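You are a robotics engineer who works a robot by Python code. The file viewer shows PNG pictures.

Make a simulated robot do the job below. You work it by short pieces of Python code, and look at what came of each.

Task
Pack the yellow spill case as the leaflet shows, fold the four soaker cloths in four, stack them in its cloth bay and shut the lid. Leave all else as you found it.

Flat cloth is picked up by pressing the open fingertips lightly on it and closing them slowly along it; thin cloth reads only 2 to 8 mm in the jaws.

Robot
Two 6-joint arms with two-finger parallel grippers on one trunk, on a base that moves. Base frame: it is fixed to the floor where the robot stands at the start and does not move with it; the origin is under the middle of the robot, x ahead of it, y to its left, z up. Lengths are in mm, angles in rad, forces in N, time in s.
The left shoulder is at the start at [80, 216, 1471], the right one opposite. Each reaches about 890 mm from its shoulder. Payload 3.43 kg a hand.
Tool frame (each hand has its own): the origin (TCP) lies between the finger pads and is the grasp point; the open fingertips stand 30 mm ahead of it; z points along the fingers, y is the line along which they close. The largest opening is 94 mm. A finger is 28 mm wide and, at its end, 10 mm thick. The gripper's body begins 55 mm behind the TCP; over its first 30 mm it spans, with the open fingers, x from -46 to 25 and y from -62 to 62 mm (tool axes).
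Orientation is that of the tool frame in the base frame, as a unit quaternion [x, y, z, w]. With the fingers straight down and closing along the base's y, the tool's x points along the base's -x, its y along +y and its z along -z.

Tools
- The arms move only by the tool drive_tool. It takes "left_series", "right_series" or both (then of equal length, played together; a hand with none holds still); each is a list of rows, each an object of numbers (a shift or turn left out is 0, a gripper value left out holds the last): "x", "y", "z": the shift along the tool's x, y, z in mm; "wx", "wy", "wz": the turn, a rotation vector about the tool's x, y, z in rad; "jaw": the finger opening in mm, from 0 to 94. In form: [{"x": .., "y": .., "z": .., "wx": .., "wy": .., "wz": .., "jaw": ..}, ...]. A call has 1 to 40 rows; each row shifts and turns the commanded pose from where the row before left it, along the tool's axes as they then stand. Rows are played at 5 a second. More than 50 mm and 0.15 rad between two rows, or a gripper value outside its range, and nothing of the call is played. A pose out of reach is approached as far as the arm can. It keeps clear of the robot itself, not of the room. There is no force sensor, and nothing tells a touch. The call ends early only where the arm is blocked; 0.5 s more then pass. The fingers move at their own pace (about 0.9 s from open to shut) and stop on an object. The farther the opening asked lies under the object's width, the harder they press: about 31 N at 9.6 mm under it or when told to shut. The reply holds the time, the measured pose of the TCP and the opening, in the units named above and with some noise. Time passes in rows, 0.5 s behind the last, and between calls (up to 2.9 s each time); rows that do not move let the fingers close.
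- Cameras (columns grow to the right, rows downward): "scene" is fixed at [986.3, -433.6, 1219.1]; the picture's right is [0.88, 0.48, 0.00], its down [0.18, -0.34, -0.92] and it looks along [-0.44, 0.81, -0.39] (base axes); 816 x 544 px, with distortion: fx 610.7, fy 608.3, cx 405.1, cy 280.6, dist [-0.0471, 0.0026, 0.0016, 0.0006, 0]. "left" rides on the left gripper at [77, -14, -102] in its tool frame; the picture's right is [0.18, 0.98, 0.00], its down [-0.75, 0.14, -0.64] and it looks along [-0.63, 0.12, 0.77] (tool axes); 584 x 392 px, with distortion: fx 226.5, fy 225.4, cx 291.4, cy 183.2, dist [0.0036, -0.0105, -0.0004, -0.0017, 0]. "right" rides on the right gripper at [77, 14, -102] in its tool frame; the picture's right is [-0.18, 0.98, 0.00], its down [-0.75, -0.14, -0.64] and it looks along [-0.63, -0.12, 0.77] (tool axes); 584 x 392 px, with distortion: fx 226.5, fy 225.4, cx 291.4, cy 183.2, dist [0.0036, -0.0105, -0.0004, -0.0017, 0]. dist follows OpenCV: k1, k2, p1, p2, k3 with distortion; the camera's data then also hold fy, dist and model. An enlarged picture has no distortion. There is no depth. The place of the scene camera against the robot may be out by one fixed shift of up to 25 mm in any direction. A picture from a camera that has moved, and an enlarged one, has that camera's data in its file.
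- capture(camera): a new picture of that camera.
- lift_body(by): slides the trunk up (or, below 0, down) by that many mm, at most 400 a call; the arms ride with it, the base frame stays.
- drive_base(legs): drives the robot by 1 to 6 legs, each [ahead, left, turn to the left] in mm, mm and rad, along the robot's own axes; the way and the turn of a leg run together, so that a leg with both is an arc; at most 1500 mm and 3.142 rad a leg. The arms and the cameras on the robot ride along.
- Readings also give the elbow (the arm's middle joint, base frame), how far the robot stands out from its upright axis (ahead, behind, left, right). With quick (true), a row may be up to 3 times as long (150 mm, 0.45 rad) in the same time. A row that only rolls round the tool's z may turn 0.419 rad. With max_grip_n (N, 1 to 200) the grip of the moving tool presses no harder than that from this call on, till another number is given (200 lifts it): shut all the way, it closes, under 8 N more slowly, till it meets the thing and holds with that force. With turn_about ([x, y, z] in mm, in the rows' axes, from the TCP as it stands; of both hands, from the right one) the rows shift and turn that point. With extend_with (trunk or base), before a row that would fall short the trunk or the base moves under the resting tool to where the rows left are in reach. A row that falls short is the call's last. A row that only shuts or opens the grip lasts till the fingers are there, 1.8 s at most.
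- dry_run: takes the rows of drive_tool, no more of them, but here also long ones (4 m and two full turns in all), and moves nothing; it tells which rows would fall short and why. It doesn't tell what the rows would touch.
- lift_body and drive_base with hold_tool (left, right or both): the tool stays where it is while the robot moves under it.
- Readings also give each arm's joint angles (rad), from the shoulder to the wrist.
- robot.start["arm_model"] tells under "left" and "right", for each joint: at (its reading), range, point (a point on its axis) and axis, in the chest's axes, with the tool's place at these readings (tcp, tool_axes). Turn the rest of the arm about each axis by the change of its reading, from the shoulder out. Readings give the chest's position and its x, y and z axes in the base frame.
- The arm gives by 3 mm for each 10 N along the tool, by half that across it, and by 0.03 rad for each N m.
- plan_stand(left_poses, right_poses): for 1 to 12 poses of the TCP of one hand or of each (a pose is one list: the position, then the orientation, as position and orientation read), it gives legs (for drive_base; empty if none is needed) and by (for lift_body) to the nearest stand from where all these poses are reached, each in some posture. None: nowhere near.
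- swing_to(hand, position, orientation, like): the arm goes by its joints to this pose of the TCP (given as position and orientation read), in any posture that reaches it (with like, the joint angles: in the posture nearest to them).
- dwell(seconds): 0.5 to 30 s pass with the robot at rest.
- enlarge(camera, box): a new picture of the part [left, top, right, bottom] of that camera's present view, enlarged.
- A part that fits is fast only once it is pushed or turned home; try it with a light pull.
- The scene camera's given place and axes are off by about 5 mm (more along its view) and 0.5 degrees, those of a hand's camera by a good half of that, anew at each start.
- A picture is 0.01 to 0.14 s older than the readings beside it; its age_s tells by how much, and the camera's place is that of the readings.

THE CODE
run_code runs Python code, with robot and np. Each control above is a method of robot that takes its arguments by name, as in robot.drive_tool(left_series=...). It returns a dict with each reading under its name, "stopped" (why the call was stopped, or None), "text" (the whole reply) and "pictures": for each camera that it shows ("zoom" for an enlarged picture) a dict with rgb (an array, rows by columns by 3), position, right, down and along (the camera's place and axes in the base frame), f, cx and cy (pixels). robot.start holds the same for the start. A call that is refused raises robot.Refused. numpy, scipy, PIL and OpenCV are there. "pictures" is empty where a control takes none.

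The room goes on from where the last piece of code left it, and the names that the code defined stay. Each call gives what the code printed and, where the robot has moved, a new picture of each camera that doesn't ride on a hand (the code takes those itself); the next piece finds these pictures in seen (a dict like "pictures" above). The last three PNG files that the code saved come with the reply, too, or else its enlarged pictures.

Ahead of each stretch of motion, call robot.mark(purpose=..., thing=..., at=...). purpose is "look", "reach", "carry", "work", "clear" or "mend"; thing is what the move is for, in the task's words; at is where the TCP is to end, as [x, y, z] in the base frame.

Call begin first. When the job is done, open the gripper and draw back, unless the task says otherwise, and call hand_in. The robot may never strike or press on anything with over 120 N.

Request:
begin()

```text
The code runs in /workdir/runs/start0.
time: 0.0
left_position: [414.8, 452.8, 1009.6]
left_orientation: [0.0, 1.0, 0.0, 0.0]
left_gripper_width: 94.0
left_joint angles: [0.616, 0.188, 0.0, 1.794, 0.0, -1.983, -0.616]
left_elbow: [165.0, 276.0, 1122.0]
right_position: [527.0, -66.0, 952.0]
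right_orientation: [0.0, 1.0, 0.0, -0.001]
right_gripper_width: 94.0
right_joint angles: [-0.323, 0.33, 0.0, 1.412, 0.0, -1.744, 0.323]
right_elbow: [224.0, -167.0, 1140.0]
trunk travel left (down, up): [-802.0, 38.0]
robot x, y, heading: [-0.9, -2.6, 0.004]
stands out: [580.0, 330.0, 520.0, 300.0]
chest position: [0.3, 0.1, 1470.5]
chest axes: [[1.0, 0.0, -0.0002], [0.0, 1.0, -0.0001], [0.0002, 0.0001, 1.0]]
at 0 s; pictures: scene
```

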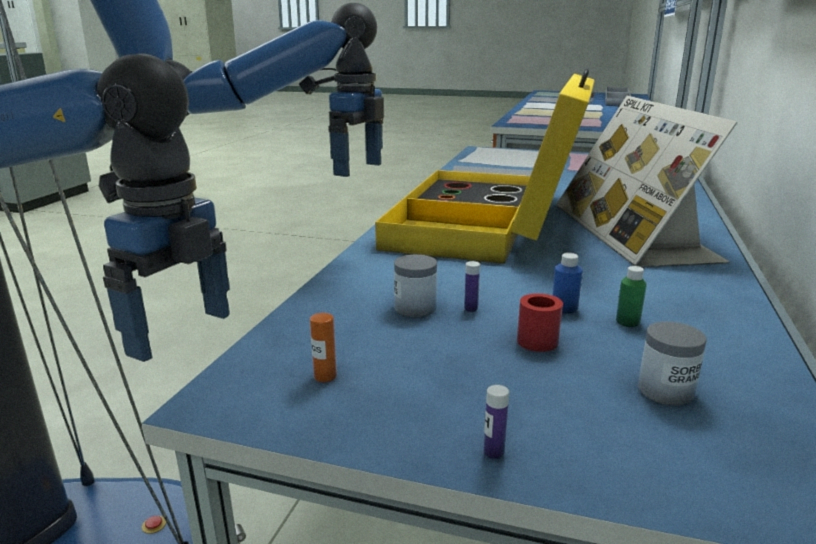

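```python
import json, cv2
from PIL import Image
print({k:v for k,v in robot.start.items() if k not in ('pictures',)})
def save(p,name):
    Image.fromarray(p['rgb']).save(name)
r=robot.enlarge(camera='scene',box=[550,80,750,280])
save(r['pictures']['zoom'],'z1.png')
print(r['text'], r['pictures']['zoom']['rgb'].shape)
for c in ('left','right'):
    r=robot.capture(camera=c)
    save(r['pictures'][c],c+'.png')
    print({k:v for k,v in r['pictures'][c].items() if k!='rgb'})
```

```text
{'stopped': None, 'text': 'time: 0.0\nleft_position: [414.8, 452.8, 1009.6]\nleft_orientation: [0.0, 1.0, 0.0, 0.0]\nleft_gripper_width: 94.0\nleft_joint angles: [0.616, 0.188, 0.0, 1.794, 0.0, -1.983, -0.616]\nleft_elbow: [165.0, 276.0, 1122.0]\nright_position: [527.0, -66.0, 952.0]\nright_orientation: [0.0, 1.0, 0.0, -0.001]\nright_gripper_width: 94.0\nright_joint angles: [-0.323, 0.33, 0.0, 1.412, 0.0, -1.744, 0.323]\nright_elbow: [224.0, -167.0, 1140.0]\ntrunk travel left (down, up): [-802.0, 38.0]\nrobot x, y, heading: [-0.9, -2.6, 0.004]\nstands out: [580.0, 330.0, 520.0, 300.0]\nchest position: [0.3, 0.1, 1470.5]\nchest axes: [[1.0, 0.0, -0.0002], [0.0, 1.0, -0.0001], [0.0002, 0.0001, 1.0]]', 'time': 0.0, 'left_position': [414.8, 452.8, 1009.6], 'left_orientation': [0.0, 1.0, 0.0, 0.0], 'left_gripper_width': 94.0, 'left_joint angles': [0.616, 0.188, 0.0, 1.794, 0.0, -1.983, -0.616], 'left_elbow': [165.0, 276.0, 1122.0], 'right_position': [527.0, -66.0, 952.0], 'right_orientation': [0.0, 1.0, 0.0, -0.001], 'right_gripper_width': 94.0, 'right_joint angles': [-0.323, 0.33, 0.0, 1.412, 0.0, -1.744, 0.323], 'right_elbow': [224.0, -167.0, 1140.0], 'trunk travel left (down, up)': [-802.0, 38.0], 'robot x, y, heading': [-0.9, -2.6, 0.004], 'stands out': [580.0, 330.0, 520.0, 300.0], 'chest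 position': [0.3, 0.1, 1470.5], 'chest axes': [[1.0, 0.0, -0.0002], [0.0, 1.0, -0.0001], [0.0002, 0.0001, 1.0]], 'arm_model': {'left': {'at': [0.61645, 0.1885, 0.0, 1.79455, 0.00017, -1.98287, -0.6161], 'range': [[-1.8675, 1.8675], [-1.15192, 2.16421], [0.0, 0.0], [0.03491, 2.56563], [-2.86234, 2.86234], [-2.00713, 2.00713], [-3.00197, 3.00197]], 'point': [[79.7, 215.5, 102.1], [79.7, 215.5, 0.2], [96.3, 227.3, -106.6], [164.8, 275.8, -348.8], [252.9, 338.2, -342.0], [414.3, 452.6, -255.4], [414.3, 452.6, -325.4]], 'axis': [[-0.0002, -0.0001, 1.0], [0.5782, -0.8159, 0.0001], [0.0, 0.0, 0.0], [0.5782, -0.8159, 0.0001], [-0.7474, -0.5297, -0.4009], [0.5781, -0.8159, 0.0003], [-0.0005, 0.0, 1.0]], 'slides': [False, False, False, False, False, False, False], 'tcp': [414.4, 452.6, -460.4], 'tool_axes': [[-1.0, -0.0004, -0.0005], [-0.0004, 1.0, 0.0], [0.0005, 0.0, -1.0]]}, 'right': {'at': [-0.32289, 0.32917, 0.0, 1.41284, 0.00052, -1.74289, 0.32289], 'range': [[-1.8675, 1.8675], [-1.15192, 2.16421], [0.0, 0.0], [0.03491, 2.56563], [-2.86234, 2.86234], [-2.00713, 2.00713], [-3.00197, 3.00197]], 'point': [[79.7, -215.8, 102.1], [79.7, -215.7, 0.2], [113.0, -204.6, -102.7], [224.1, -167.4, -330.8], [325.0, -133.7, -349.9], [526.8, -66.1, -313.1], [526.7, -66.1, -383.1]], 'axis': [[0.0002, 0.0001, -1.0], [0.3173, -0.9483, 0.0], [0.0, 0.0, 0.0], [0.3173, -0.9483, 0.0], [0.9344, 0.3127, 0.1705], [0.3174, -0.9483, -0.0004], [-0.0009, 0.0002, -1.0]], 'slides': [False, False, False, False, False, False, False], 'tcp': [526.6, -66.1, -518.1], 'tool_axes': [[-1.0, -0.0002, 0.0009], [-0.0002, 1.0, 0.0002], [-0.0009, 0.0002, -1.0]]}}}
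2.64 times; it has an f, cx and cy of its own (542, 816, 3)
{'position': array([ 338.2,  439.1, 1110.6]), 'right': array([-1.865e-01,  9.824e-01,  1.000e-04]), 'down': array([0.7532, 0.1428, 0.6421]), 'along': array([ 0.6309,  0.1198, -0.7666]), 'f': 226.5, 'cx': 291.4, 'cy': 183.2, 'fy': 225.4, 'dist': array([ 0.0036, -0.0105, -0.0004, -0.0017,  0.    ]), 'model': 'radial', 'age_s': 0.025}
{'position': array([ 450.2,  -51.5, 1053.8]), 'right': array([1.820e-01, 9.833e-01, 2.000e-04]), 'down': array([ 0.7547, -0.1398,  0.6411]), 'along': array([ 0.6303, -0.1166, -0.7675]), 'f': 226.5, 'cx': 291.4, 'cy': 183.2, 'fy': 225.4, 'dist': array([ 0.0036, -0.0105, -0.0004, -0.0017,  0.    ]), 'model': 'radial', 'age_s': 0.035}
at 0 s; pictures: z1.png, left.png, right.png
```

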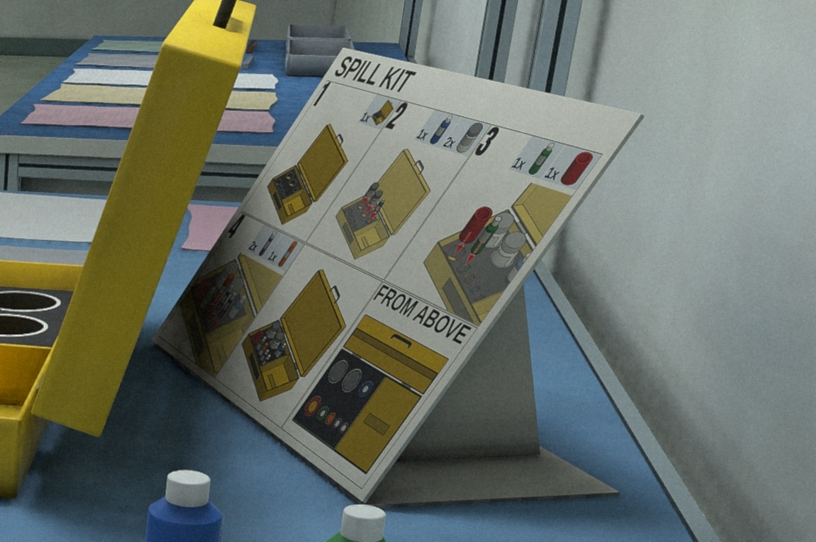

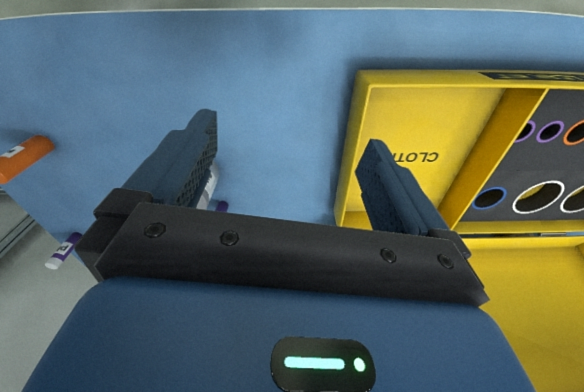

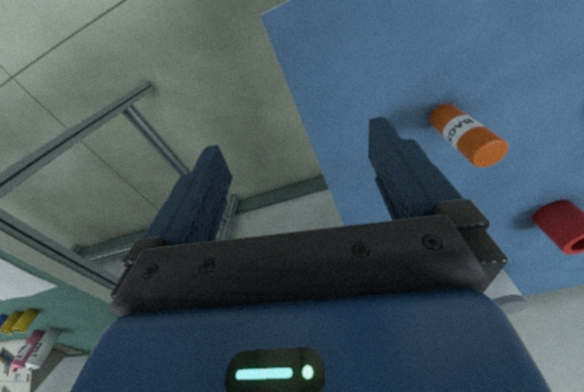

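```python
for i,b in enumerate([[600,95,690,155],[650,105,740,205],[555,135,655,235]]):
    r=robot.enlarge(camera='scene',box=b)
    save(r['pictures']['zoom'],f'z{i}.png')
```

```text
at 0 s; pictures: z0.png, z1.png, z2.png
```

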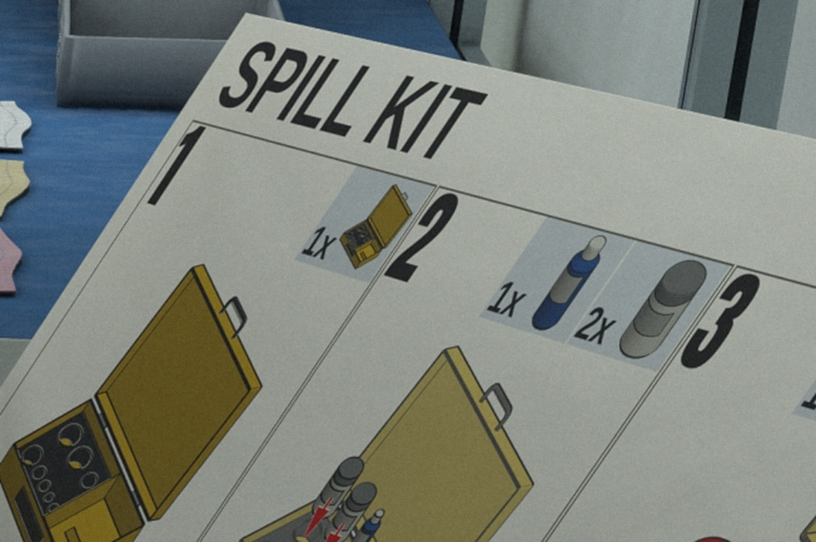

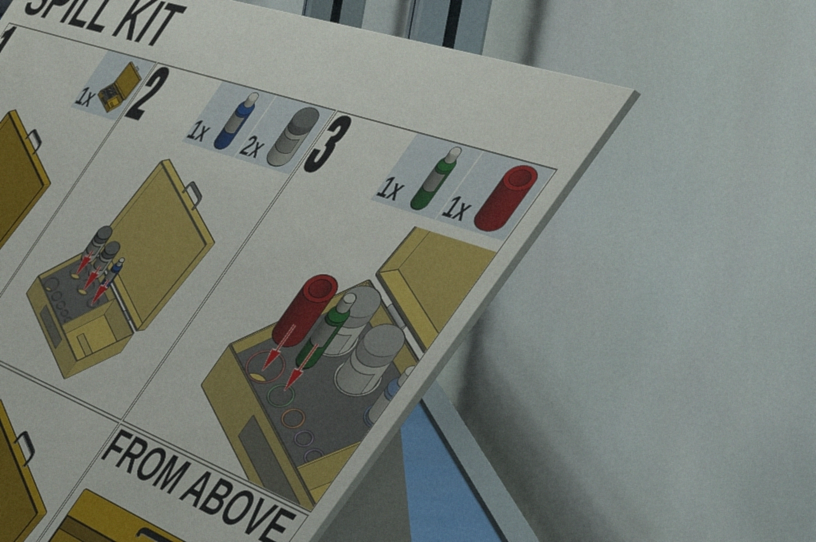

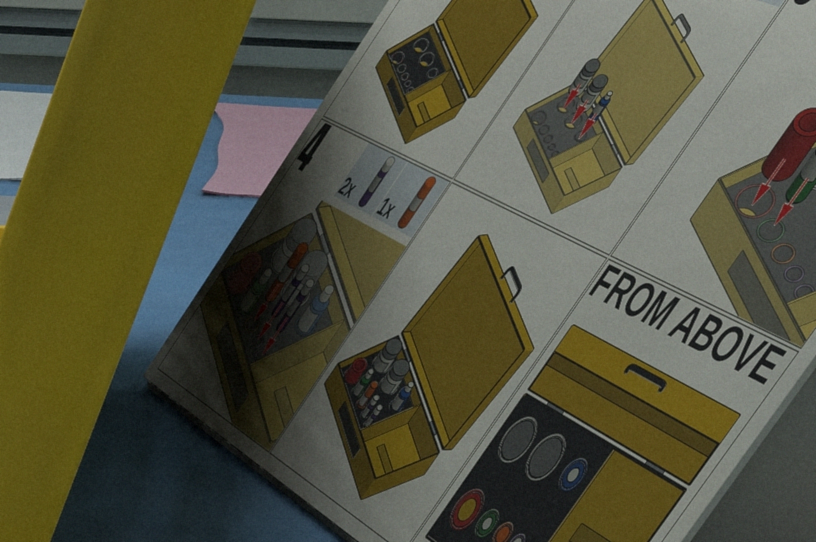

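```python
for i,b in enumerate([[595,175,695,260],[370,140,550,270],[440,80,660,190]]):
    r=robot.enlarge(camera='scene',box=b)
    save(r['pictures']['zoom'],f'z{i}.png')
```

```text
at 0 s; pictures: z0.png, z1.png, z2.png
```

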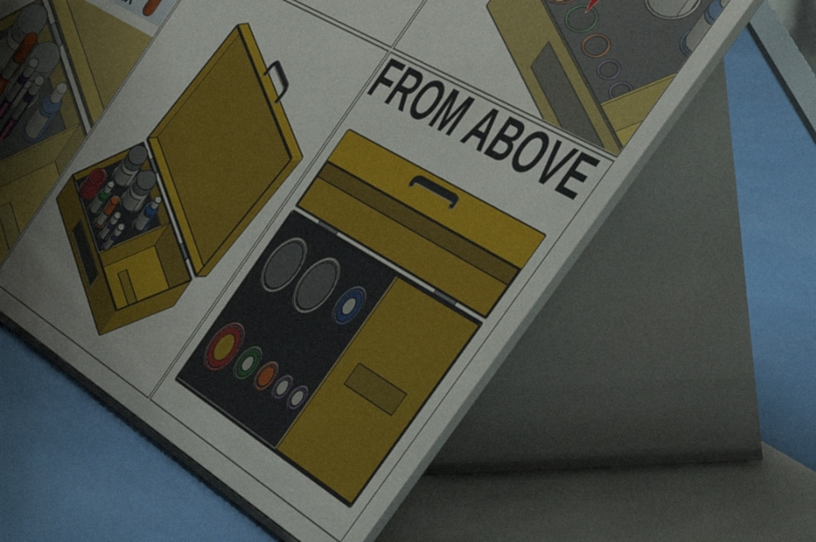

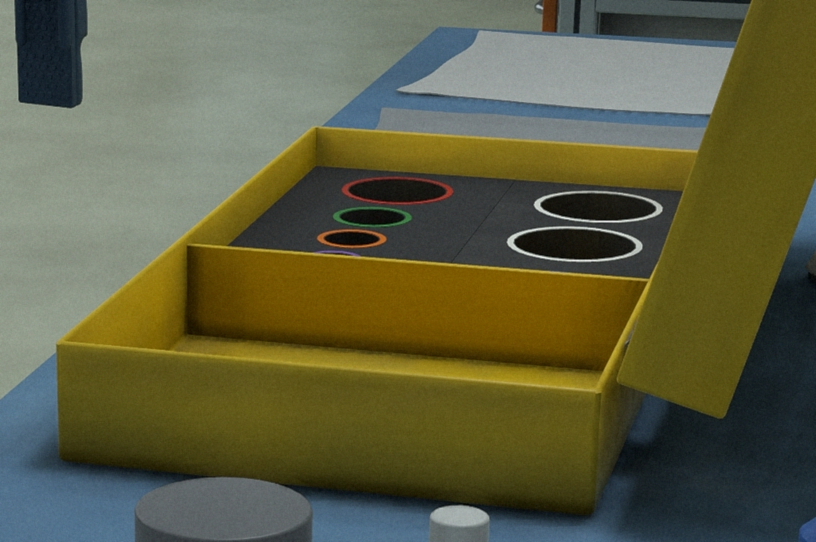

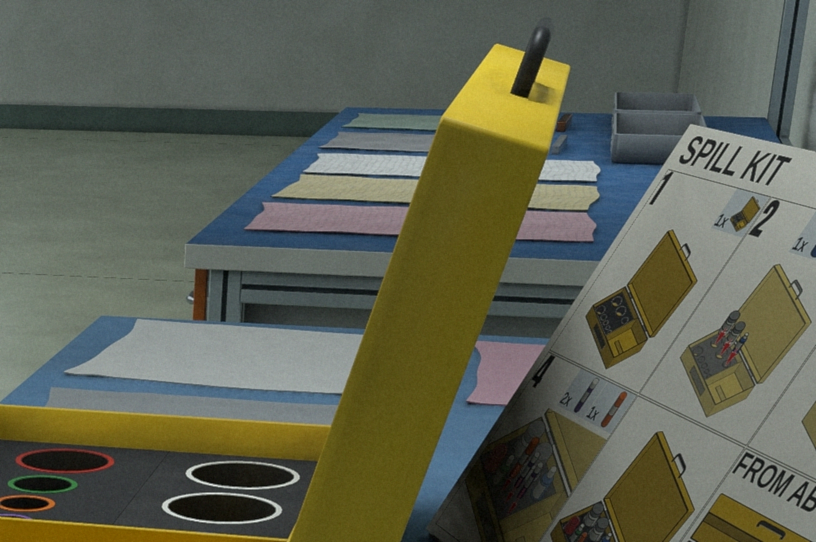

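```python
from scipy.spatial.transform import Rotation as Rot
def ray(p,u,v):
    f=p['f']; fy=p.get('fy',f)
    K=np.array([[f,0,p['cx']],[0,fy,p['cy']],[0,0,1.]])
    d=p.get('dist',None)
    if d is None: d=np.zeros(5)
    xy=cv2.undistortPoints(np.array([[[u,v]]],float),K,np.array(d,float))[0,0]
    w=xy[0]*np.array(p['right'])+xy[1]*np.array(p['down'])+np.array(p['along'])
    return np.array(p['position'],float), w/np.linalg.norm(w)
def onz(p,u,v,z):
    o,d=ray(p,u,v); return o+d*(z-o[2])/d[2]
def proj(p,X):
    X=np.atleast_2d(np.array(X,float))-np.array(p['position'])
    R=np.array([p['right'],p['down'],p['along']])
    c=X@R.T
    f=p['f']; fy=p.get('fy',f)
    K=np.array([[f,0,p['cx']],[0,fy,p['cy']],[0,0,1.]])
    d=p.get('dist',None)
    if d is None: d=np.zeros(5)
    return cv2.projectPoints(c,np.zeros(3),np.zeros(3),K,np.array(d,float))[0][:,0,:]
def tri(obs):
    A=np.zeros((3,3)); b=np.zeros(3); rs=[]
    for p,u,v in obs:
        o,d=ray(p,u,v); M=np.eye(3)-np.outer(d,d); A+=M; b+=M@o; rs.append((o,M))
    X=np.linalg.solve(A,b)
    return X.round(1),[round(float(np.linalg.norm(M@(X-o))),1) for o,M in rs]
S0=robot.start['pictures']['scene']
print({k:v for k,v in S0.items() if k!='rgb'})
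L0=robot.capture(camera='left')['pictures']['left']
R0=robot.capture(camera='right')['pictures']['right']
print(tri([(S0,143,424),(R0,262,15)]))
print('orange top',tri([(S0,321.5,317),(R0,492,152),]))
print('case corner',tri([(S0,376,223),(L0,357,70),]))
Z={}
for i,b in enumerate([[290,240,500,390],[490,240,720,410],[440,370,560,470]]):
    r=robot.enlarge(camera='scene',box=b); Z[i]=r['pictures']['zoom']
    save(r['pictures']['zoom'],f'z{i}.png')
print({k:v for k,v in Z[0].items() if k!='rgb'})
```

```text
{'position': array([ 986.3, -433.6, 1219.1]), 'right': array([0.8784, 0.4779, 0.    ]), 'down': array([ 0.1845, -0.3391, -0.9225]), 'along': array([-0.4409,  0.8103, -0.3861]), 'f': 610.7, 'cx': 405.1, 'cy': 280.6, 'fy': 608.3, 'dist': array([-0.0471,  0.0026,  0.0016,  0.0006,  0.    ]), 'model': 'radial', 'age_s': 0.026}
(array([458.6, -79.2, 808.3]), [0.4, 0.4])
orange top (array([581.1,  98. , 892.9]), [2.1, 2.1])
case corner (array([391.6, 521.3, 865.5]), [10.7, 10.7])
{'position': array([ 986.3, -433.6, 1219.1]), 'right': array([0.8784, 0.4779, 0.    ]), 'down': array([ 0.1845, -0.3391, -0.9225]), 'along': array([-0.4409,  0.8103, -0.3861]), 'f': 2191.7, 'cx': 444.5, 'cy': 146.6, 'age_s': 0.026}
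at 0 s; pictures: z0.png, z1.png, z2.png
```

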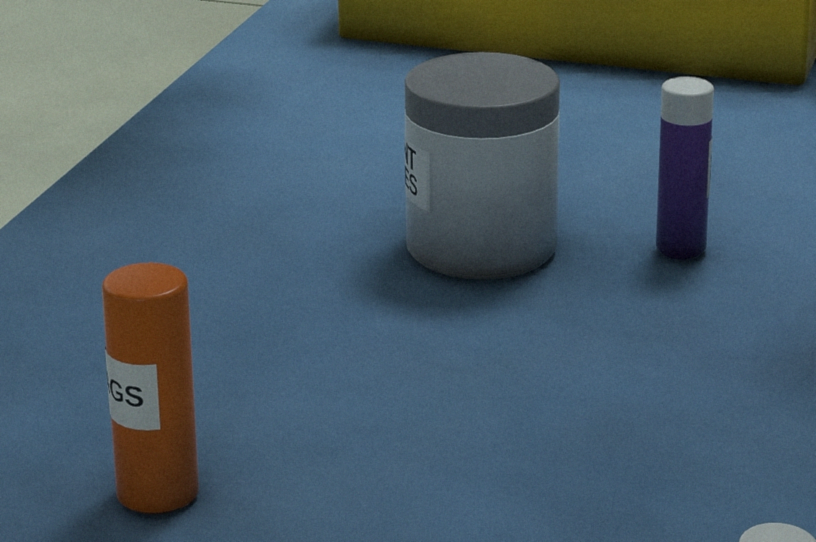

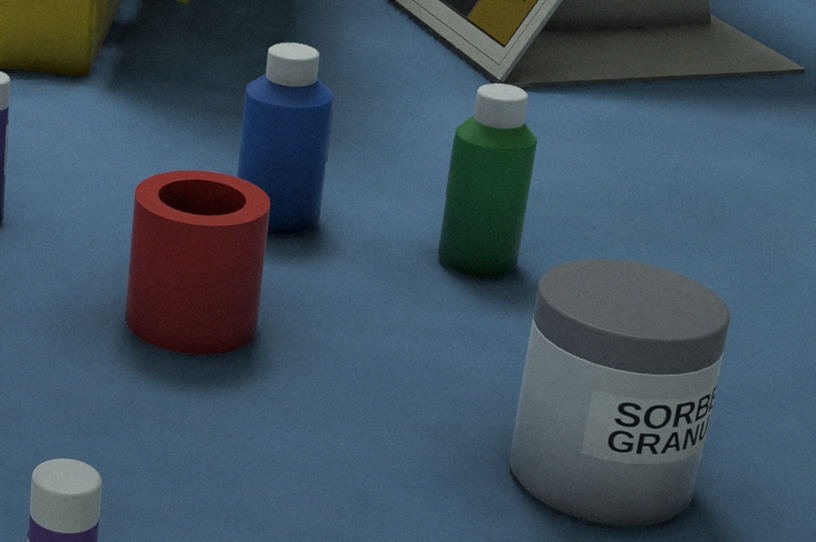

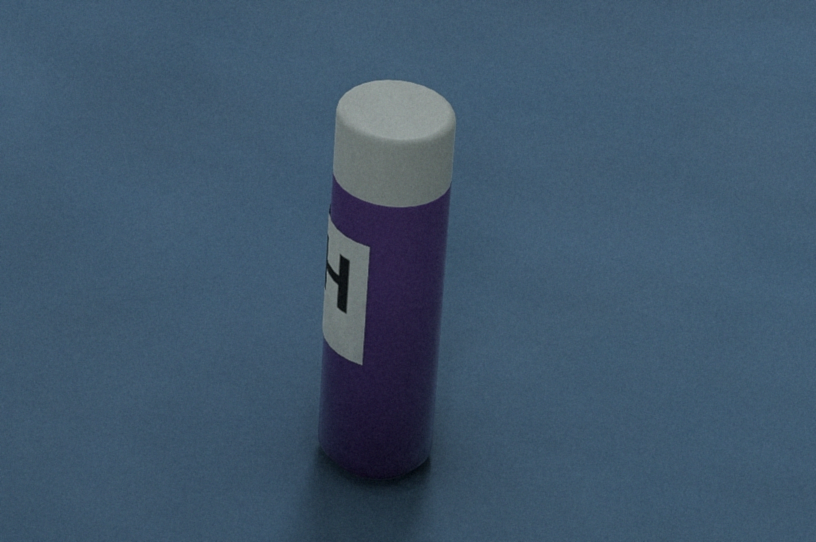

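```python
for i,b in enumerate([[90,240,270,370],[310,110,410,185]]):
    r=robot.enlarge(camera='scene',box=b); Z[10+i]=r['pictures']['zoom']
    p=Z[10+i]; im=p['rgb'].copy()
    T=np.array([[527,-66,952],[414.8,452.8,1009.6]])[i]
    for sy in (-1,1):
        pts=[T+[dx,sy*dy,-30] for dx,dy in [(-14,47),(14,47),(14,57),(-14,57)]]
        q=proj(p,pts); print(q.round(1).tolist())
        cv2.polylines(im,[q.round().astype(np.int32)],True,(255,0,0),1)
    Image.fromarray(im).save(f'z{i}.png')
r=robot.enlarge(camera='left',box=[330,50,584,240]); Z[12]=r['pictures']['zoom']; save(Z[12],'z2.png')
```

```text
[[213.7, 504.8], [297.1, 534.6], [260.9, 555.0], [177.0, 524.2]]
[[514.2, 345.2], [593.5, 368.5], [621.0, 353.1], [542.1, 330.4]]
[[253.9, 502.3], [353.0, 515.6], [329.4, 524.5], [229.9, 511.0]]
[[462.9, 427.1], [557.4, 438.6], [577.5, 431.0], [483.5, 419.7]]
at 0 s; pictures: z0.png, z1.png, z2.png
```

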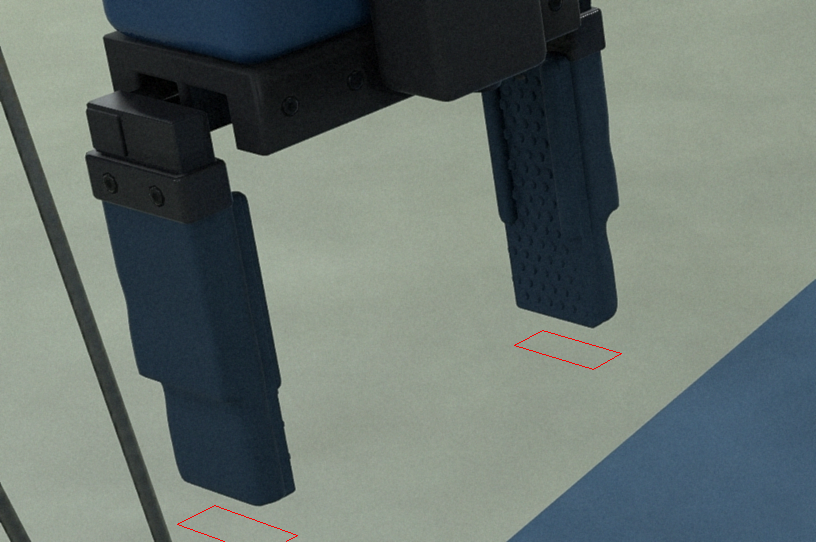

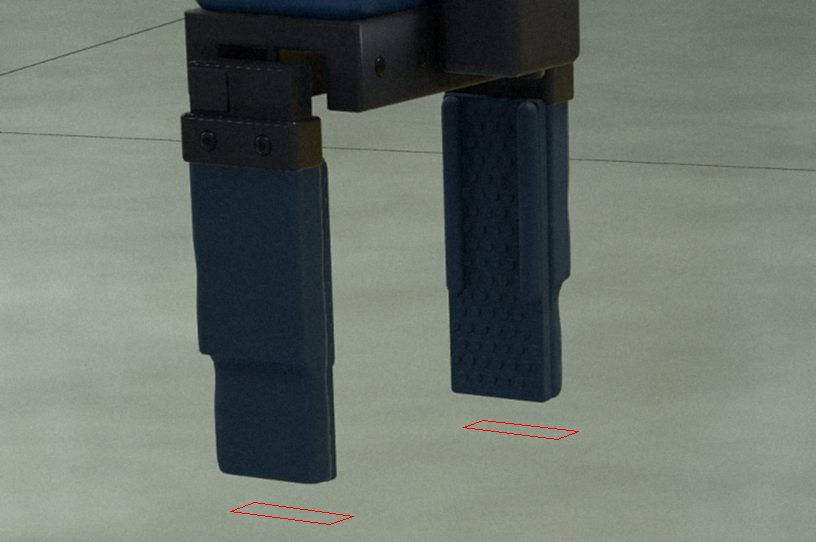

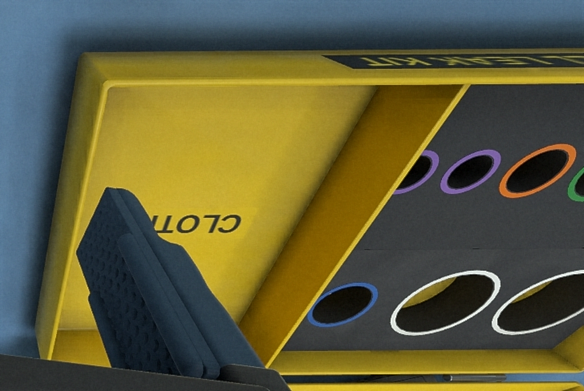

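```python
from scipy.optimize import least_squares
def adj(p,t,w):
    q=dict(p); R=Rot.from_rotvec(w).as_matrix()
    q['position']=np.array(p['position'])+t
    for k in('right','down','along'): q[k]=R@np.array(p[k])
    return q
TR=np.array([527,-66,922.]);TL=np.array([414.8,452.8,979.6])
known=[(Z[10],TR+[14,-47,0],(295,491)),(Z[10],TR+[-14,47,0],(517,307)),(Z[10],TR+[14,47,0],(595,328)),
       (Z[11],TL+[14,-47,0],(336,478)),(Z[11],TL+[-14,47,0],(452,392)),(Z[11],TL+[14,47,0],(545,402))]
def res(x):
    r=[]
    for p,X,uv in known:
        r+=list((proj(adj(p,x[:3],x[3:6]),X)[0]-uv)/2.5)
    r+=list(x[:3]/15)+list(x[3:6]/0.006)
    return r
s=least_squares(res,np.zeros(6),x_scale=[1,1,1,.001,.001,.001]); print(s.x,np.round(s.fun,1))
SC=s.x
def sc(p): return adj(p,SC[:3],SC[3:6])
print(tri([(sc(S0),143,424),(R0,262,15)]))
print('orange top',tri([(sc(Z[0]),146,281),(R0,492,152),]))
print('case corner',tri([(sc(S0),376,223),(Z[12],103,83),]))
r=robot.enlarge(camera='right',box=[400,80,584,280]); Z[13]=r['pictures']['zoom']; save(Z[13],'z0.png')
r=robot.enlarge(camera='left',box=[0,120,250,290]); Z[14]=r['pictures']['zoom']; save(Z[14],'z1.png')
r=robot.enlarge(camera='scene',box=[370,140,550,270]); Z[15]=r['pictures']['zoom']
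```

```text
[ 2.95164117e+00 -7.25709813e+00 -9.37284027e+00  3.20647488e-04
  2.67913037e-03 -4.49961648e-03] [ 1.5 -0.4 -1.5  0.2 -1.   0.6  1.9 -0.5 -0.9  0.  -0.4  0.3  0.2 -0.5
 -0.6  0.1  0.4 -0.7]
(array([458.6, -80.9, 797.5]), [1.0, 1.0])
orange top (array([584.1,  99.7, 884.6]), [2.4, 2.4])
case corner (array([397.6, 535.3, 856.4]), [0.9, 0.9])
at 0 s; pictures: z0.png, z1.png
```

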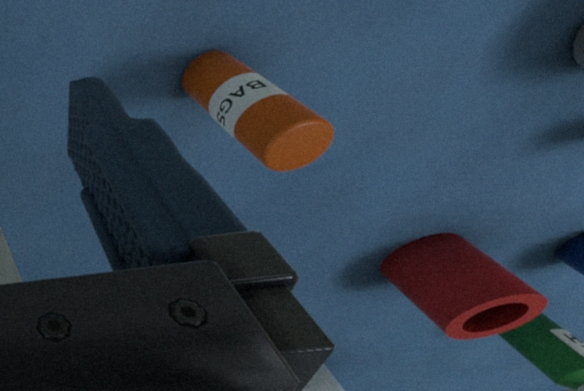

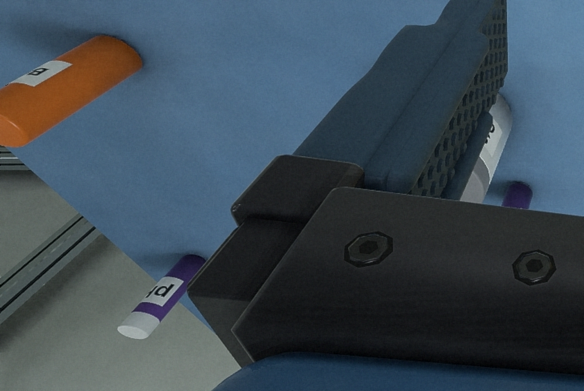

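```python
shared={'tcorner':[('s',S0,143,424),('r',R0,262,15)],
'orange':[('s',Z[0],146,281),('r',Z[13],298,144)],
'red':[('s',Z[1],202,197),('r',Z[13],496,316)],
'purpleA':[('s',Z[2],396,110),('l',Z[14],134,331)],
'rim0':[('s',Z[15],57,343),('l',Z[12],103,83)],
'div':[('s',Z[15],188,245),('l',Z[12],468,85)],
'oring':[('s',Z[15],352,239),('l',Z[12],537,171)],
'wring':[('s',Z[15],574,244),('l',Z[12],445,303)],
'cbot':[('s',Z[15],60,459),('l',Z[12],80,53)]}
names=list(shared)
X0=np.array([tri([(sc(p) if c=='s' else p,u,v) for c,p,u,v in shared[n]])[0] for n in names])
def res(x):
    C={'s':x[:6],'l':x[6:12],'r':x[12:18]}; X=x[18:].reshape(-1,3)
    r=[]
    for p,P,uv in known:
        r+=list((proj(adj(p,x[:3],x[3:6]),P)[0]-uv)/4)
    for n,P in zip(names,X):
        for c,p,u,v in shared[n]:
            sig=1.0 if p is S0 or p is R0 else 2
            r+=list((proj(adj(p,C[c][:3],C[c][3:]),P)[0]-[u,v])/sig)
    r+=[(X[0,2]-X[-1,2])/1,(X[4,2]-X[5,2])/1,(X[6,2]-X[7,2])/0.5]
    r+=list(x[:3]/15)+list(x[3:6]/0.006)
    for k in (6,12): r+=list(x[k:k+3]/2)+list(x[k+3:k+6]/0.004)
    return r
s=least_squares(res,np.r_[SC,np.zeros(12),X0.ravel()],x_scale=np.r_[[1,1,1,.001,.001,.001]*3,np.ones(X0.size)])
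print(np.round(s.x[:18].reshape(3,6),4)); print(np.round(s.fun,1))
for n,P in zip(names,s.x[18:].reshape(-1,3)): print(n,P.round(1))
SC=s.x[:6]
```

```text
[[ 3.3893e+00 -7.2561e+00 -7.8679e+00 -0.0000e+00  9.0000e-04 -3.7000e-03]
 [ 3.4060e-01  1.0549e+00 -9.5300e-02  1.4000e-03 -1.2000e-03 -3.0000e-04]
 [ 6.2790e-01 -1.7500e+00 -1.8501e+00 -3.8000e-03  1.5000e-03 -9.0000e-04]]
[ 0.9 -0.1 -1.   0.2 -0.7  0.5  1.3 -0.2 -0.4 -0.  -0.1  0.2 -0.1 -0.5
 -0.1  0.2  0.1 -0.1 -0.1 -0.1  0.1 -0.3 -0.2 -0.3 -0.   0.   0.   0.1
  0.3  0.9  0.2 -0.3  0.  -1.5 -0.4 -0.2 -0.   0.   0.   0.1 -0.1  0.2
  0.1  0.3 -0.3  0.6  0.4  0.3 -0.4  1.  -0.   0.2 -0.5 -0.5 -0.   0.1
 -0.6  0.2  0.5 -0.   0.3 -0.3 -0.1  0.3 -0.9 -0.9 -1.   0.4 -0.2]
tcorner [459.4 -82.6 799.1]
orange [585.2  96.6 884.2]
red [792.8 317.6 861.6]
purpleA [826.2  55.8 877.7]
rim0 [397.  535.7 857.6]
div [361.2 733.2 856.6]
oring [402.  857.9 834.1]
wring [519.3 907.2 834.1]
cbot [396.4 536.2 799.5]
at 0 s; pictures: none, as the robot has not moved
```

```python
TZ=799.5
def S(i): return sc(Z[i])
def vert(p,base_uv,top_uv):
    B=onz(p,*base_uv,TZ); o,d=ray(p,*top_uv)
    t=np.dot(B[:2]-o[:2],d[:2])/np.dot(d[:2],d[:2]); T=o+t*d
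    return B.round(1),T.round(1)
def cyl(p,bot_front,top_c,wpx):
    # bottom front-most pixel, top centre pixel, width in px at top
    F=onz(p,*bot_front,TZ); o,d=ray(p,*top_c)
    dist=np.dot(F-o,p['along']); r=wpx/2*dist/p['f']
    for _ in range(5):
        h=d[:2]/np.linalg.norm(d[:2]); B=F[:2]+h*r
        t=np.dot(B-o[:2],d[:2])/np.dot(d[:2],d[:2]); T=o+t*d
        c=np.array([np.dot(T-o,p['right']),np.dot(T-o,p['along'])])
        r=wpx/2*c[1]/p['f']*c[1]/np.linalg.norm(c)
    return T.round(1),round(2*r,1),round(T[2]-TZ,1)
print('orange',cyl(S(0),(157,513),(146,280),84))
print('tubA',cyl(S(0),(481,278),(482,80),155))
print('purpleB',cyl(S(0),(681,258),(688,85),52))
print('red',cyl(S(1),(190,353),(202,197),136))
print('blue',cyl(S(1),(279,233),(293,51),88))
print('green',cyl(S(1),(477,275),(502,92),83))
print('tubB',cyl(S(1),(600,526),(633,301),193))
print('purpleA',cyl(S(2),(372,479),(396,110),121))
p=S(15)
for n,uv in dict(red=(398,190),green=(372,217),orange=(352,239),w2=(598,206),w1=(574,244)).items(): print(n,onz(p,*uv,834.1).round(1))
for n,uv in dict(c0=(57,343),c1=(600,391),c2=(316,128),div0=(188,245),div1=(647,280)).items(): print(n,onz(p,*uv,857).round(1))
p=adj(Z[12],s.x[6:9],s.x[9:12])
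for n,uv in dict(p1=(408,172),p2=(470,172),orange=(537,171),blue=(343,304),w1=(445,303)).items(): print('L',n,onz(p,*uv,834.1).round(1))
r=robot.enlarge(camera='scene',box=[440,80,660,190]); Z[16]=r['pictures']['zoom']
p=S(16)
for n,uv in dict(tfar=(100,316),white0=(66,373),white1=(137,320),grey=(52,388),pink0=(467,403),pink1=(476,341),t2=(187,245),t2b=(345,108),pk=(245,229),pk2=(594,240),pk3=(264,203),gr=(357,114)).items(): print(n,onz(p,*uv,TZ).round(1))
p=sc(S0)
for n,uv in dict(leaf0=(638,266),leaf1=(556,205),foot=(729,262),back=(816,380),back2=(705,180)).items(): print(n,onz(p,*uv,TZ).round(1))
```

```text
orange (array([583. ,  99.4, 882.7]), np.float64(28.2), np.float64(83.2))
tubA (array([589.3, 334.7, 877.1]), np.float64(66.0), np.float64(77.6))
purpleB (array([667.6, 374.1, 875.7]), np.float64(22.0), np.float64(76.2))
red (array([792.7, 317.5, 861.3]), np.float64(58.1), np.float64(61.8))
blue (array([796.7, 447.3, 887.7]), np.float64(41.3), np.float64(88.2))
green (array([894.6, 444.3, 885.5]), np.float64(35.9), np.float64(86.0))
tubB (array([970.3, 267.2, 877.7]), np.float64(65.5), np.float64(78.2))
purpleA (array([825.1,  59.1, 875.4]), np.float64(22.3), np.float64(75.9))
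red [377.8 978.6 834.1]
green [391.2 909.8 834.1]
orange [402.  857.9 834.1]
w2 [501.2 998.9 834.1]
w1 [519.1 908.  834.1]
c0 [394.3 539.6 857. ]
c1 [645.6 592.3 857. ]
c2 [ 301.1 1020.   857. ]
div0 [365.  725.9 857. ]
div1 [605.4 776.5 857. ]
L p1 [418.8 772.  834.1]
L p2 [411.  813.6 834.1]
L orange [401.9 857.8 834.1]
L blue [536.1 820.9 834.1]
L w1 [518.8 906.3 834.1]
tfar [ 106.  1686.   799.5]
white0 [ 190.1 1409.1  799.5]
white1 [ 147.7 1683.   799.5]
grey [ 205.2 1344.4  799.5]
pink0 [ 540.9 1455.3  799.5]
pink1 [ 477.6 1733.6  799.5]
t2 [  12.5 2176.8  799.5]
t2b [-347.7 3970.6  799.5]
pk [  29.3 2337.7  799.5]
pk2 [ 440.2 2450.6  799.5]
pk3 [ -31.1 2584.5  799.5]
gr [-291.6 3865.1  799.5]
leaf0 [870.9 694.5 799.5]
leaf1 [ 620.6 1037.5  799.5]
foot [1022.9  801.4  799.5]
back [1140.1  384.5  799.5]
back2 [ 934.2 1527.4  799.5]
at 0 s; pictures: 022_zoom.png
```

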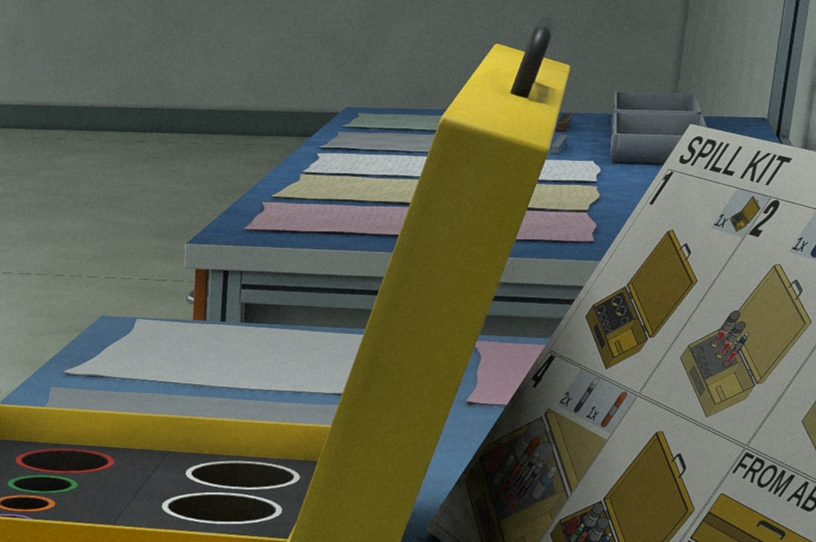

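```python
r=robot.enlarge(camera='scene',box=[0,330,321,544]); Z[17]=r['pictures']['zoom']; save(Z[17],'z0.png')
r=robot.enlarge(camera='scene',box=[0,0,420,280]); Z[18]=r['pictures']['zoom']; save(Z[18],'z1.png')
r=robot.enlarge(camera='right',box=[0,0,400,392]); save(r['pictures']['zoom'],'z2.png')
p=sc(S0)
for z in (100,200,250,300,350,400):
    print(z,[onz(p,*uv,z).round(0)[:2].tolist() for uv in [(87,482),(153,524),(178,481),(70,480),(76,515)]])
for P in ([970,267,860],[895,444,860],[797,447,860],[501,999,860]):
    print(robot.plan_stand(right_poses=[P+[0,1,0,0]])['text'])
```

```text
100 [[-358.0, 271.0], [-83.0, 254.0], [-147.0, 394.0], [-405.0, 253.0], [-275.0, 179.0]]
200 [[-237.0, 207.0], [14.0, 192.0], [-45.0, 319.0], [-280.0, 191.0], [-161.0, 124.0]]
250 [[-176.0, 175.0], [62.0, 160.0], [6.0, 281.0], [-217.0, 160.0], [-105.0, 96.0]]
300 [[-115.0, 143.0], [110.0, 129.0], [57.0, 244.0], [-154.0, 128.0], [-48.0, 68.0]]
350 [[-55.0, 111.0], [158.0, 98.0], [108.0, 206.0], [-91.0, 97.0], [9.0, 40.0]]
400 [[6.0, 79.0], [207.0, 66.0], [160.0, 169.0], [-29.0, 66.0], [66.0, 12.0]]
legs: [[225.0, 225.0, 0.0], [0.0, 0.0, 1.047]]
by: -200.0
legs: [[225.0, 225.0, 0.0], [0.0, 0.0, 1.047]]
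by: -200.0
legs: [[225.0, 375.0, 0.0], [0.0, 0.0, 0.262]]
by: -200.0
legs: [[150.0, 825.0, 0.0], [0.0, 0.0, 0.262]]
by: -100.0
at 0 s; pictures: scene, z0.png, z1.png, z2.png
```

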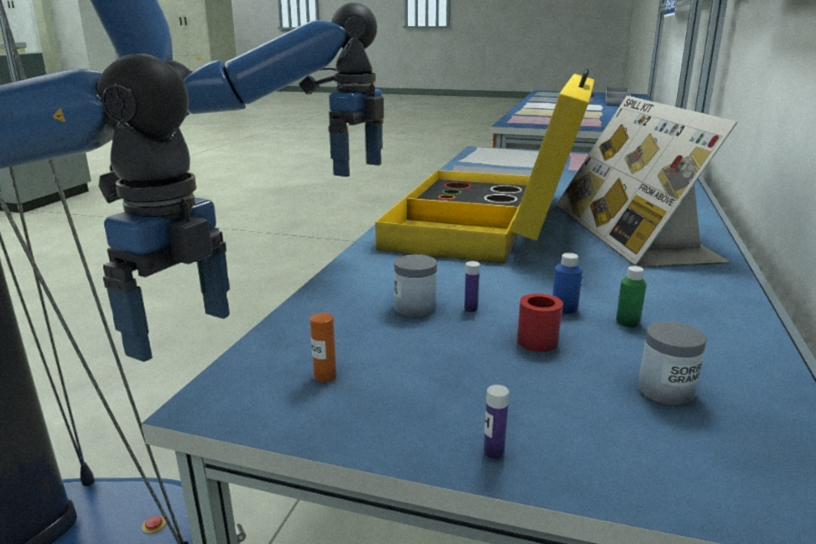

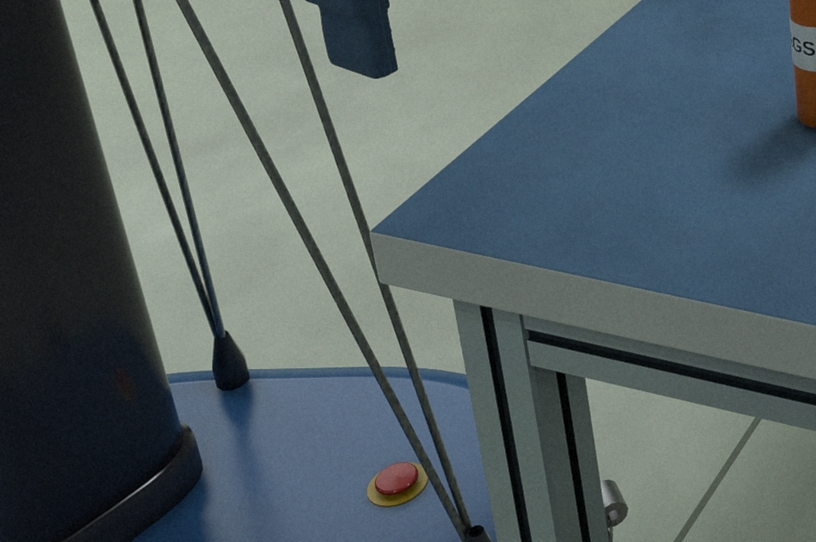

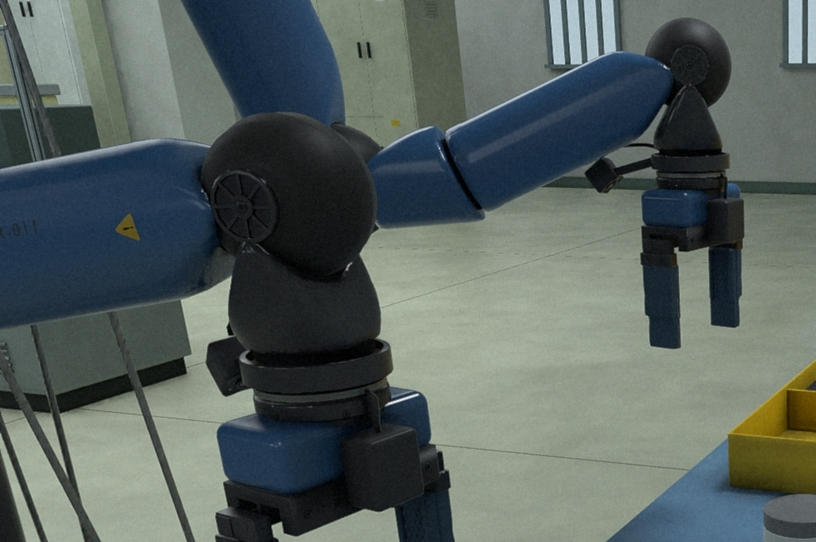

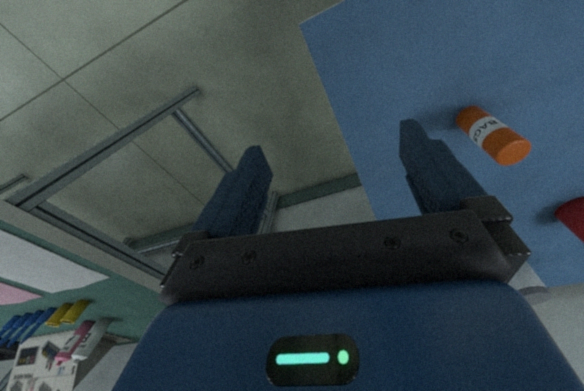

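```python
TH=0.197; O=np.array([459.4,-82.6,0.]); RT=Rot.from_rotvec([0,0,TH])
def T2B(p): return O+RT.apply(np.array(p,float))
def B2T(p): return RT.inv().apply(np.array(p,float)-O)
DOWN=Rot.from_quat([0,1,0,0])
qd=(RT*DOWN).as_quat().tolist()
for u in (300,400,500,550,600,650,700,800,900):
  for v in (450,900,1400):
    r=robot.plan_stand(right_poses=[T2B([u,v,900]).tolist()+qd])
    lg=r.get('legs')
    if lg:
        b=B2T([lg[0][0],lg[0][1],0]); print(u,v,b.round(0)[:2],round(lg[-1][2]-TH,2),r.get('by'),lg)
    else: print(u,v,r['text'])
```

```text
300 450 [-140.  495.] -0.2 -100.0 [[225.0, 375.0, 0.0]]
300 900 [-140.  877.] -0.2 -100.0 [[150.0, 750.0, 0.0]]
300 1400 [-126. 1333.] 0.07 -100.0 [[75.0, 1200.0, 0.0], [0.0, 0.0, 0.262]]
400 450 [-140.  495.] 0.07 -100.0 [[225.0, 375.0, 0.0], [0.0, 0.0, 0.262]]
400 900 [-126.  951.] 0.07 -100.0 [[150.0, 825.0, 0.0], [0.0, 0.0, 0.262]]
400 1400 [-214. 1274.] 0.85 -100.0 [[0.0, 1125.0, 0.0], [0.0, 0.0, 1.047]]
500 450 [-170.  348.] 0.85 -100.0 [[225.0, 225.0, 0.0], [0.0, 0.0, 1.047]]
500 900 [-170.  730.] 1.37 -100.0 [[150.0, 600.0, 0.0], [0.0, 0.0, 1.571]]
500 1400 [-155. 1186.] 1.37 -100.0 [[75.0, 1050.0, 0.0], [0.0, 0.0, 1.571]]
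550 450 [-155.  421.] 1.37 -100.0 [[225.0, 300.0, 0.0], [0.0, 0.0, 1.571]]
550 900 [-155.  804.] 1.37 -100.0 [[150.0, 675.0, 0.0], [0.0, 0.0, 1.571]]
550 1400 [-199. 1348.] 0.85 -200.0 [[0.0, 1200.0, 0.0], [0.0, 0.0, 1.047]]
600 450 [-170.  348.] 0.85 -200.0 [[225.0, 225.0, 0.0], [0.0, 0.0, 1.047]]
600 900 [-170.  730.] 1.37 -200.0 [[150.0, 600.0, 0.0], [0.0, 0.0, 1.571]]
600 1400 [-155. 1186.] 1.37 -200.0 [[75.0, 1050.0, 0.0], [0.0, 0.0, 1.571]]
650 450 [-155.  421.] 1.37 -200.0 [[225.0, 300.0, 0.0], [0.0, 0.0, 1.571]]
650 900 [-155.  804.] 1.37 -200.0 [[150.0, 675.0, 0.0], [0.0, 0.0, 1.571]]
650 1400 [-155. 1186.] 1.37 -200.0 [[75.0, 1050.0, 0.0], [0.0, 0.0, 1.571]]
700 450 legs: None
by: None
700 900 legs: None
by: None
700 1400 legs: None
by: None
800 450 legs: None
by: None
800 900 legs: None
by: None
800 1400 legs: None
by: None
900 450 legs: None
by: None
900 900 legs: None
by: None
900 1400 legs: None
by: None
at 0 s; pictures: scene
```

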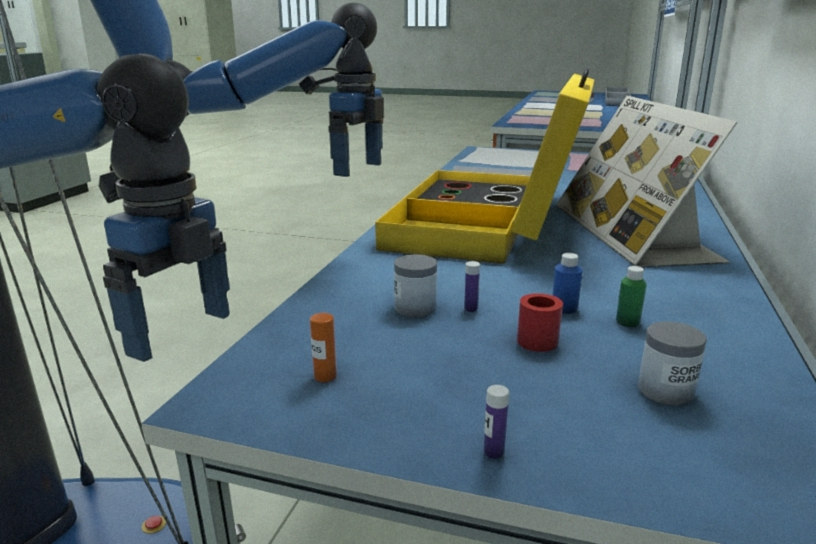

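```python
AM=robot.start['arm_model']
def fk(h,q):
    m=AM[h]; R=np.eye(3); t=np.zeros(3); pts=[]
    for i in range(7):
        a=np.array(m['axis'][i]); p=np.array(m['point'][i]); pts.append(R@p+t)
        if np.linalg.norm(a)<.5: continue
        Ri=Rot.from_rotvec(a/np.linalg.norm(a)*(q[i]-m['at'][i])).as_matrix()
        t=R@(p-Ri@p)+t; R=R@Ri
    return R@np.array(m['tcp'])+t, R@np.array(m['tool_axes']).T, pts
IDX=[0,1,3,4,5,6]
def ik(h,P,R,q0=None):
    # P,R in chest frame
    m=AM[h]; rg=np.array(m['range'])[IDX]
    sh=np.array(m['point'][1]); W=P-205*R[:,2]; yaw=np.arctan2(W[1]-sh[1],W[0]-sh[0])
    if q0 is None:
        q0=np.array([yaw if h=='left' else -yaw,0.4,0,1.2,0,-1.5,0.])
        _,R0,_=fk(h,q0); d=Rot.from_matrix(R0.T@R).as_rotvec()[2]; q0[6]=-d
    def f(x):
        q=np.zeros(7); q[IDX]=x; p,r,_=fk(h,q)
        return np.r_[p-P,300*Rot.from_matrix(r.T@R).as_rotvec()]
    s=least_squares(f,np.clip(np.array(q0)[IDX],rg[:,0]+1e-3,rg[:,1]-1e-3),bounds=(rg[:,0],rg[:,1]),max_nfev=40)
    q=np.zeros(7); q[IDX]=s.x
    return q,np.linalg.norm(s.fun),float(np.min(np.minimum(s.x-rg[:,0],rg[:,1]-s.x)))
def ori(yaw,tilt=0,roll=0):
    # table-frame yaw of the hand's forward direction, tilt of fingers outward, roll about forward axis
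    return Rot.from_rotvec([0,0,TH+yaw])*Rot.from_rotvec([roll,0,0])*Rot.from_rotvec([0,-tilt,0])*DOWN
def chk(h,stand,pT,R,q0=None):
    ub,vb,hd,zs=stand; C=T2B([ub,vb,zs]); Rc=Rot.from_rotvec([0,0,TH+hd])
    q,e,mg=ik(h,Rc.inv().apply(T2B(pT)-C),(Rc.inv()*R).as_matrix(),q0)
    el=fk(h,q)[2][3]
    return q,e,mg,el,B2T(Rc.apply(el)+C)
items={k:B2T(v) for k,v in dict(orange=[584,98.5,883],tubA=[589.3,334.7,877.5],purpleB=[667.6,374.1,875.7],red=[792.7,317.5,861.3],blue=[796.7,447.3,887.7],green=[894.6,444.3,885.5],tubB=[970.3,267.2,877.7],purpleA=[825.5,58,875.7]).items()}
holes={k:B2T(v+[834.1]) for k,v in dict(red=[377.8,978.6],green=[391.2,909.8],orange=[402,857.9],tubB=[501.2,998.9],tubA=[519,907.5],purpleA=[418.8,772.5],purpleB=[411,814],blue=[536.1,821.5]).items()}
print({k:v.round(1).tolist() for k,v in items.items()}); print({k:v.round(1).tolist() for k,v in holes.items()})
stand=(-175,680,0.35,1370)
sh=np.array([stand[0],stand[1]])+Rot.from_rotvec([0,0,stand[2]]).apply([80,-216,0])[:2]; print(sh)
for k in items:
  for tilt in (0,.2,.35):
    out=[]
    for P in (items[k],np.r_[holes[k][:2],items[k][2]+3]):
        yaw=np.arctan2(P[1]-sh[1],P[0]-sh[0])
        for dz in (0,110):
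            q,e,mg,el,elT=chk('right',stand,P+[0,0,dz],ori(yaw,tilt))
            out.append((round(e),round(mg,2),round(np.hypot(*el[:2]))))
    print(k,tilt,out)
```

```text
{'orange': [157.6, 153.2, 883.0], 'tubA': [209.1, 383.8, 877.5], 'purpleB': [293.6, 407.1, 875.7], 'red': [405.2, 327.1, 861.3], 'blue': [434.5, 453.6, 887.7], 'green': [529.9, 431.5, 885.5], 'tubB': [569.5, 243.0, 877.7], 'purpleA': [386.5, 66.2, 875.7]}
{'red': [127.7, 1056.6, 834.1], 'green': [127.4, 986.6, 834.1], 'orange': [127.8, 933.5, 834.1], 'tubB': [252.7, 1052.4, 834.1], 'tubA': [252.2, 959.3, 834.1], 'purpleA': [127.6, 846.5, 834.1], 'purpleB': [128.0, 888.7, 834.1], 'blue': [252.2, 871.6, 834.1]}
[-25.78425656 504.52731862]
orange 0 [(0, 0.09, 314), (56, 0.0, 321), (0, 0.14, 201), (43, 0.0, 204)]
orange 0.2 [(0, 0.28, 274), (14, 0.0, 308), (0, 0.31, 200), (3, 0.0, 201)]
orange 0.35 [(0, 0.43, 244), (0, 0.09, 288), (0, 0.46, 204), (0, 0.13, 199)]
tubA 0 [(0, 0.09, 188), (57, 0.0, 179), (0, 0.29, 260), (5, 0.0, 271)]
tubA 0.2 [(0, 0.33, 151), (13, 0.0, 179), (0, 0.42, 241), (0, 0.11, 253)]
tubA 0.35 [(0, 0.3, 126), (0, 0.01, 159), (0, 0.55, 231), (0, 0.24, 241)]
purpleB 0 [(0, 0.09, 250), (58, 0.0, 248), (0, 0.12, 204), (50, 0.0, 204)]
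purpleB 0.2 [(0, 0.3, 215), (15, 0.0, 243), (0, 0.3, 209), (8, 0.0, 204)]
purpleB 0.35 [(0, 0.45, 190), (0, 0.1, 226), (0, 0.47, 218), (0, 0.12, 207)]
red 0 [(0, 0.23, 368), (22, 0.0, 386), (0, 0.45, 229), (0, 0.12, 231)]
red 0.2 [(0, 0.4, 330), (0, 0.07, 358), (0, 0.55, 208), (0, 0.23, 214)]
red 0.35 [(0, 0.55, 302), (0, 0.21, 331), (0, 0.67, 198), (0, 0.35, 203)]
blue 0 [(0, 0.15, 353), (42, 0.0, 370), (0, 0.13, 244), (45, 0.0, 252)]
blue 0.2 [(0, 0.31, 319), (2, 0.0, 351), (0, 0.3, 232), (5, 0.0, 243)]
blue 0.35 [(0, 0.46, 294), (0, 0.13, 327), (0, 0.45, 226), (0, 0.12, 235)]
green 0 [(0, 0.34, 440), (0, 0.03, 452), (0, 0.21, 206), (25, 0.0, 214)]
green 0.2 [(0, 0.46, 402), (0, 0.15, 422), (0, 0.36, 197), (0, 0.05, 204)]
green 0.35 [(0, 0.58, 376), (0, 0.27, 398), (0, 0.5, 195), (0, 0.18, 198)]
tubB 0 [(23, 0.18, 549), (0, 0.41, 548), (0, 0.46, 305), (0, 0.21, 297)]
tubB 0.2 [(0, 0.49, 519), (0, 0.41, 509), (0, 0.61, 270), (0, 0.29, 274)]
tubB 0.35 [(0, 0.79, 482), (0, 0.48, 483), (0, 0.7, 252), (0, 0.39, 259)]
purpleA 0 [(0, 0.54, 520), (0, 0.17, 516), (0, 0.09, 211), (57, 0.0, 210)]
purpleA 0.2 [(0, 0.59, 472), (0, 0.27, 482), (0, 0.29, 221), (14, 0.0, 212)]
purpleA 0.35 [(0, 0.69, 442), (0, 0.37, 456), (0, 0.46, 234), (0, 0.1, 217)]
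at 0 s; pictures: none, as the robot has not moved
```

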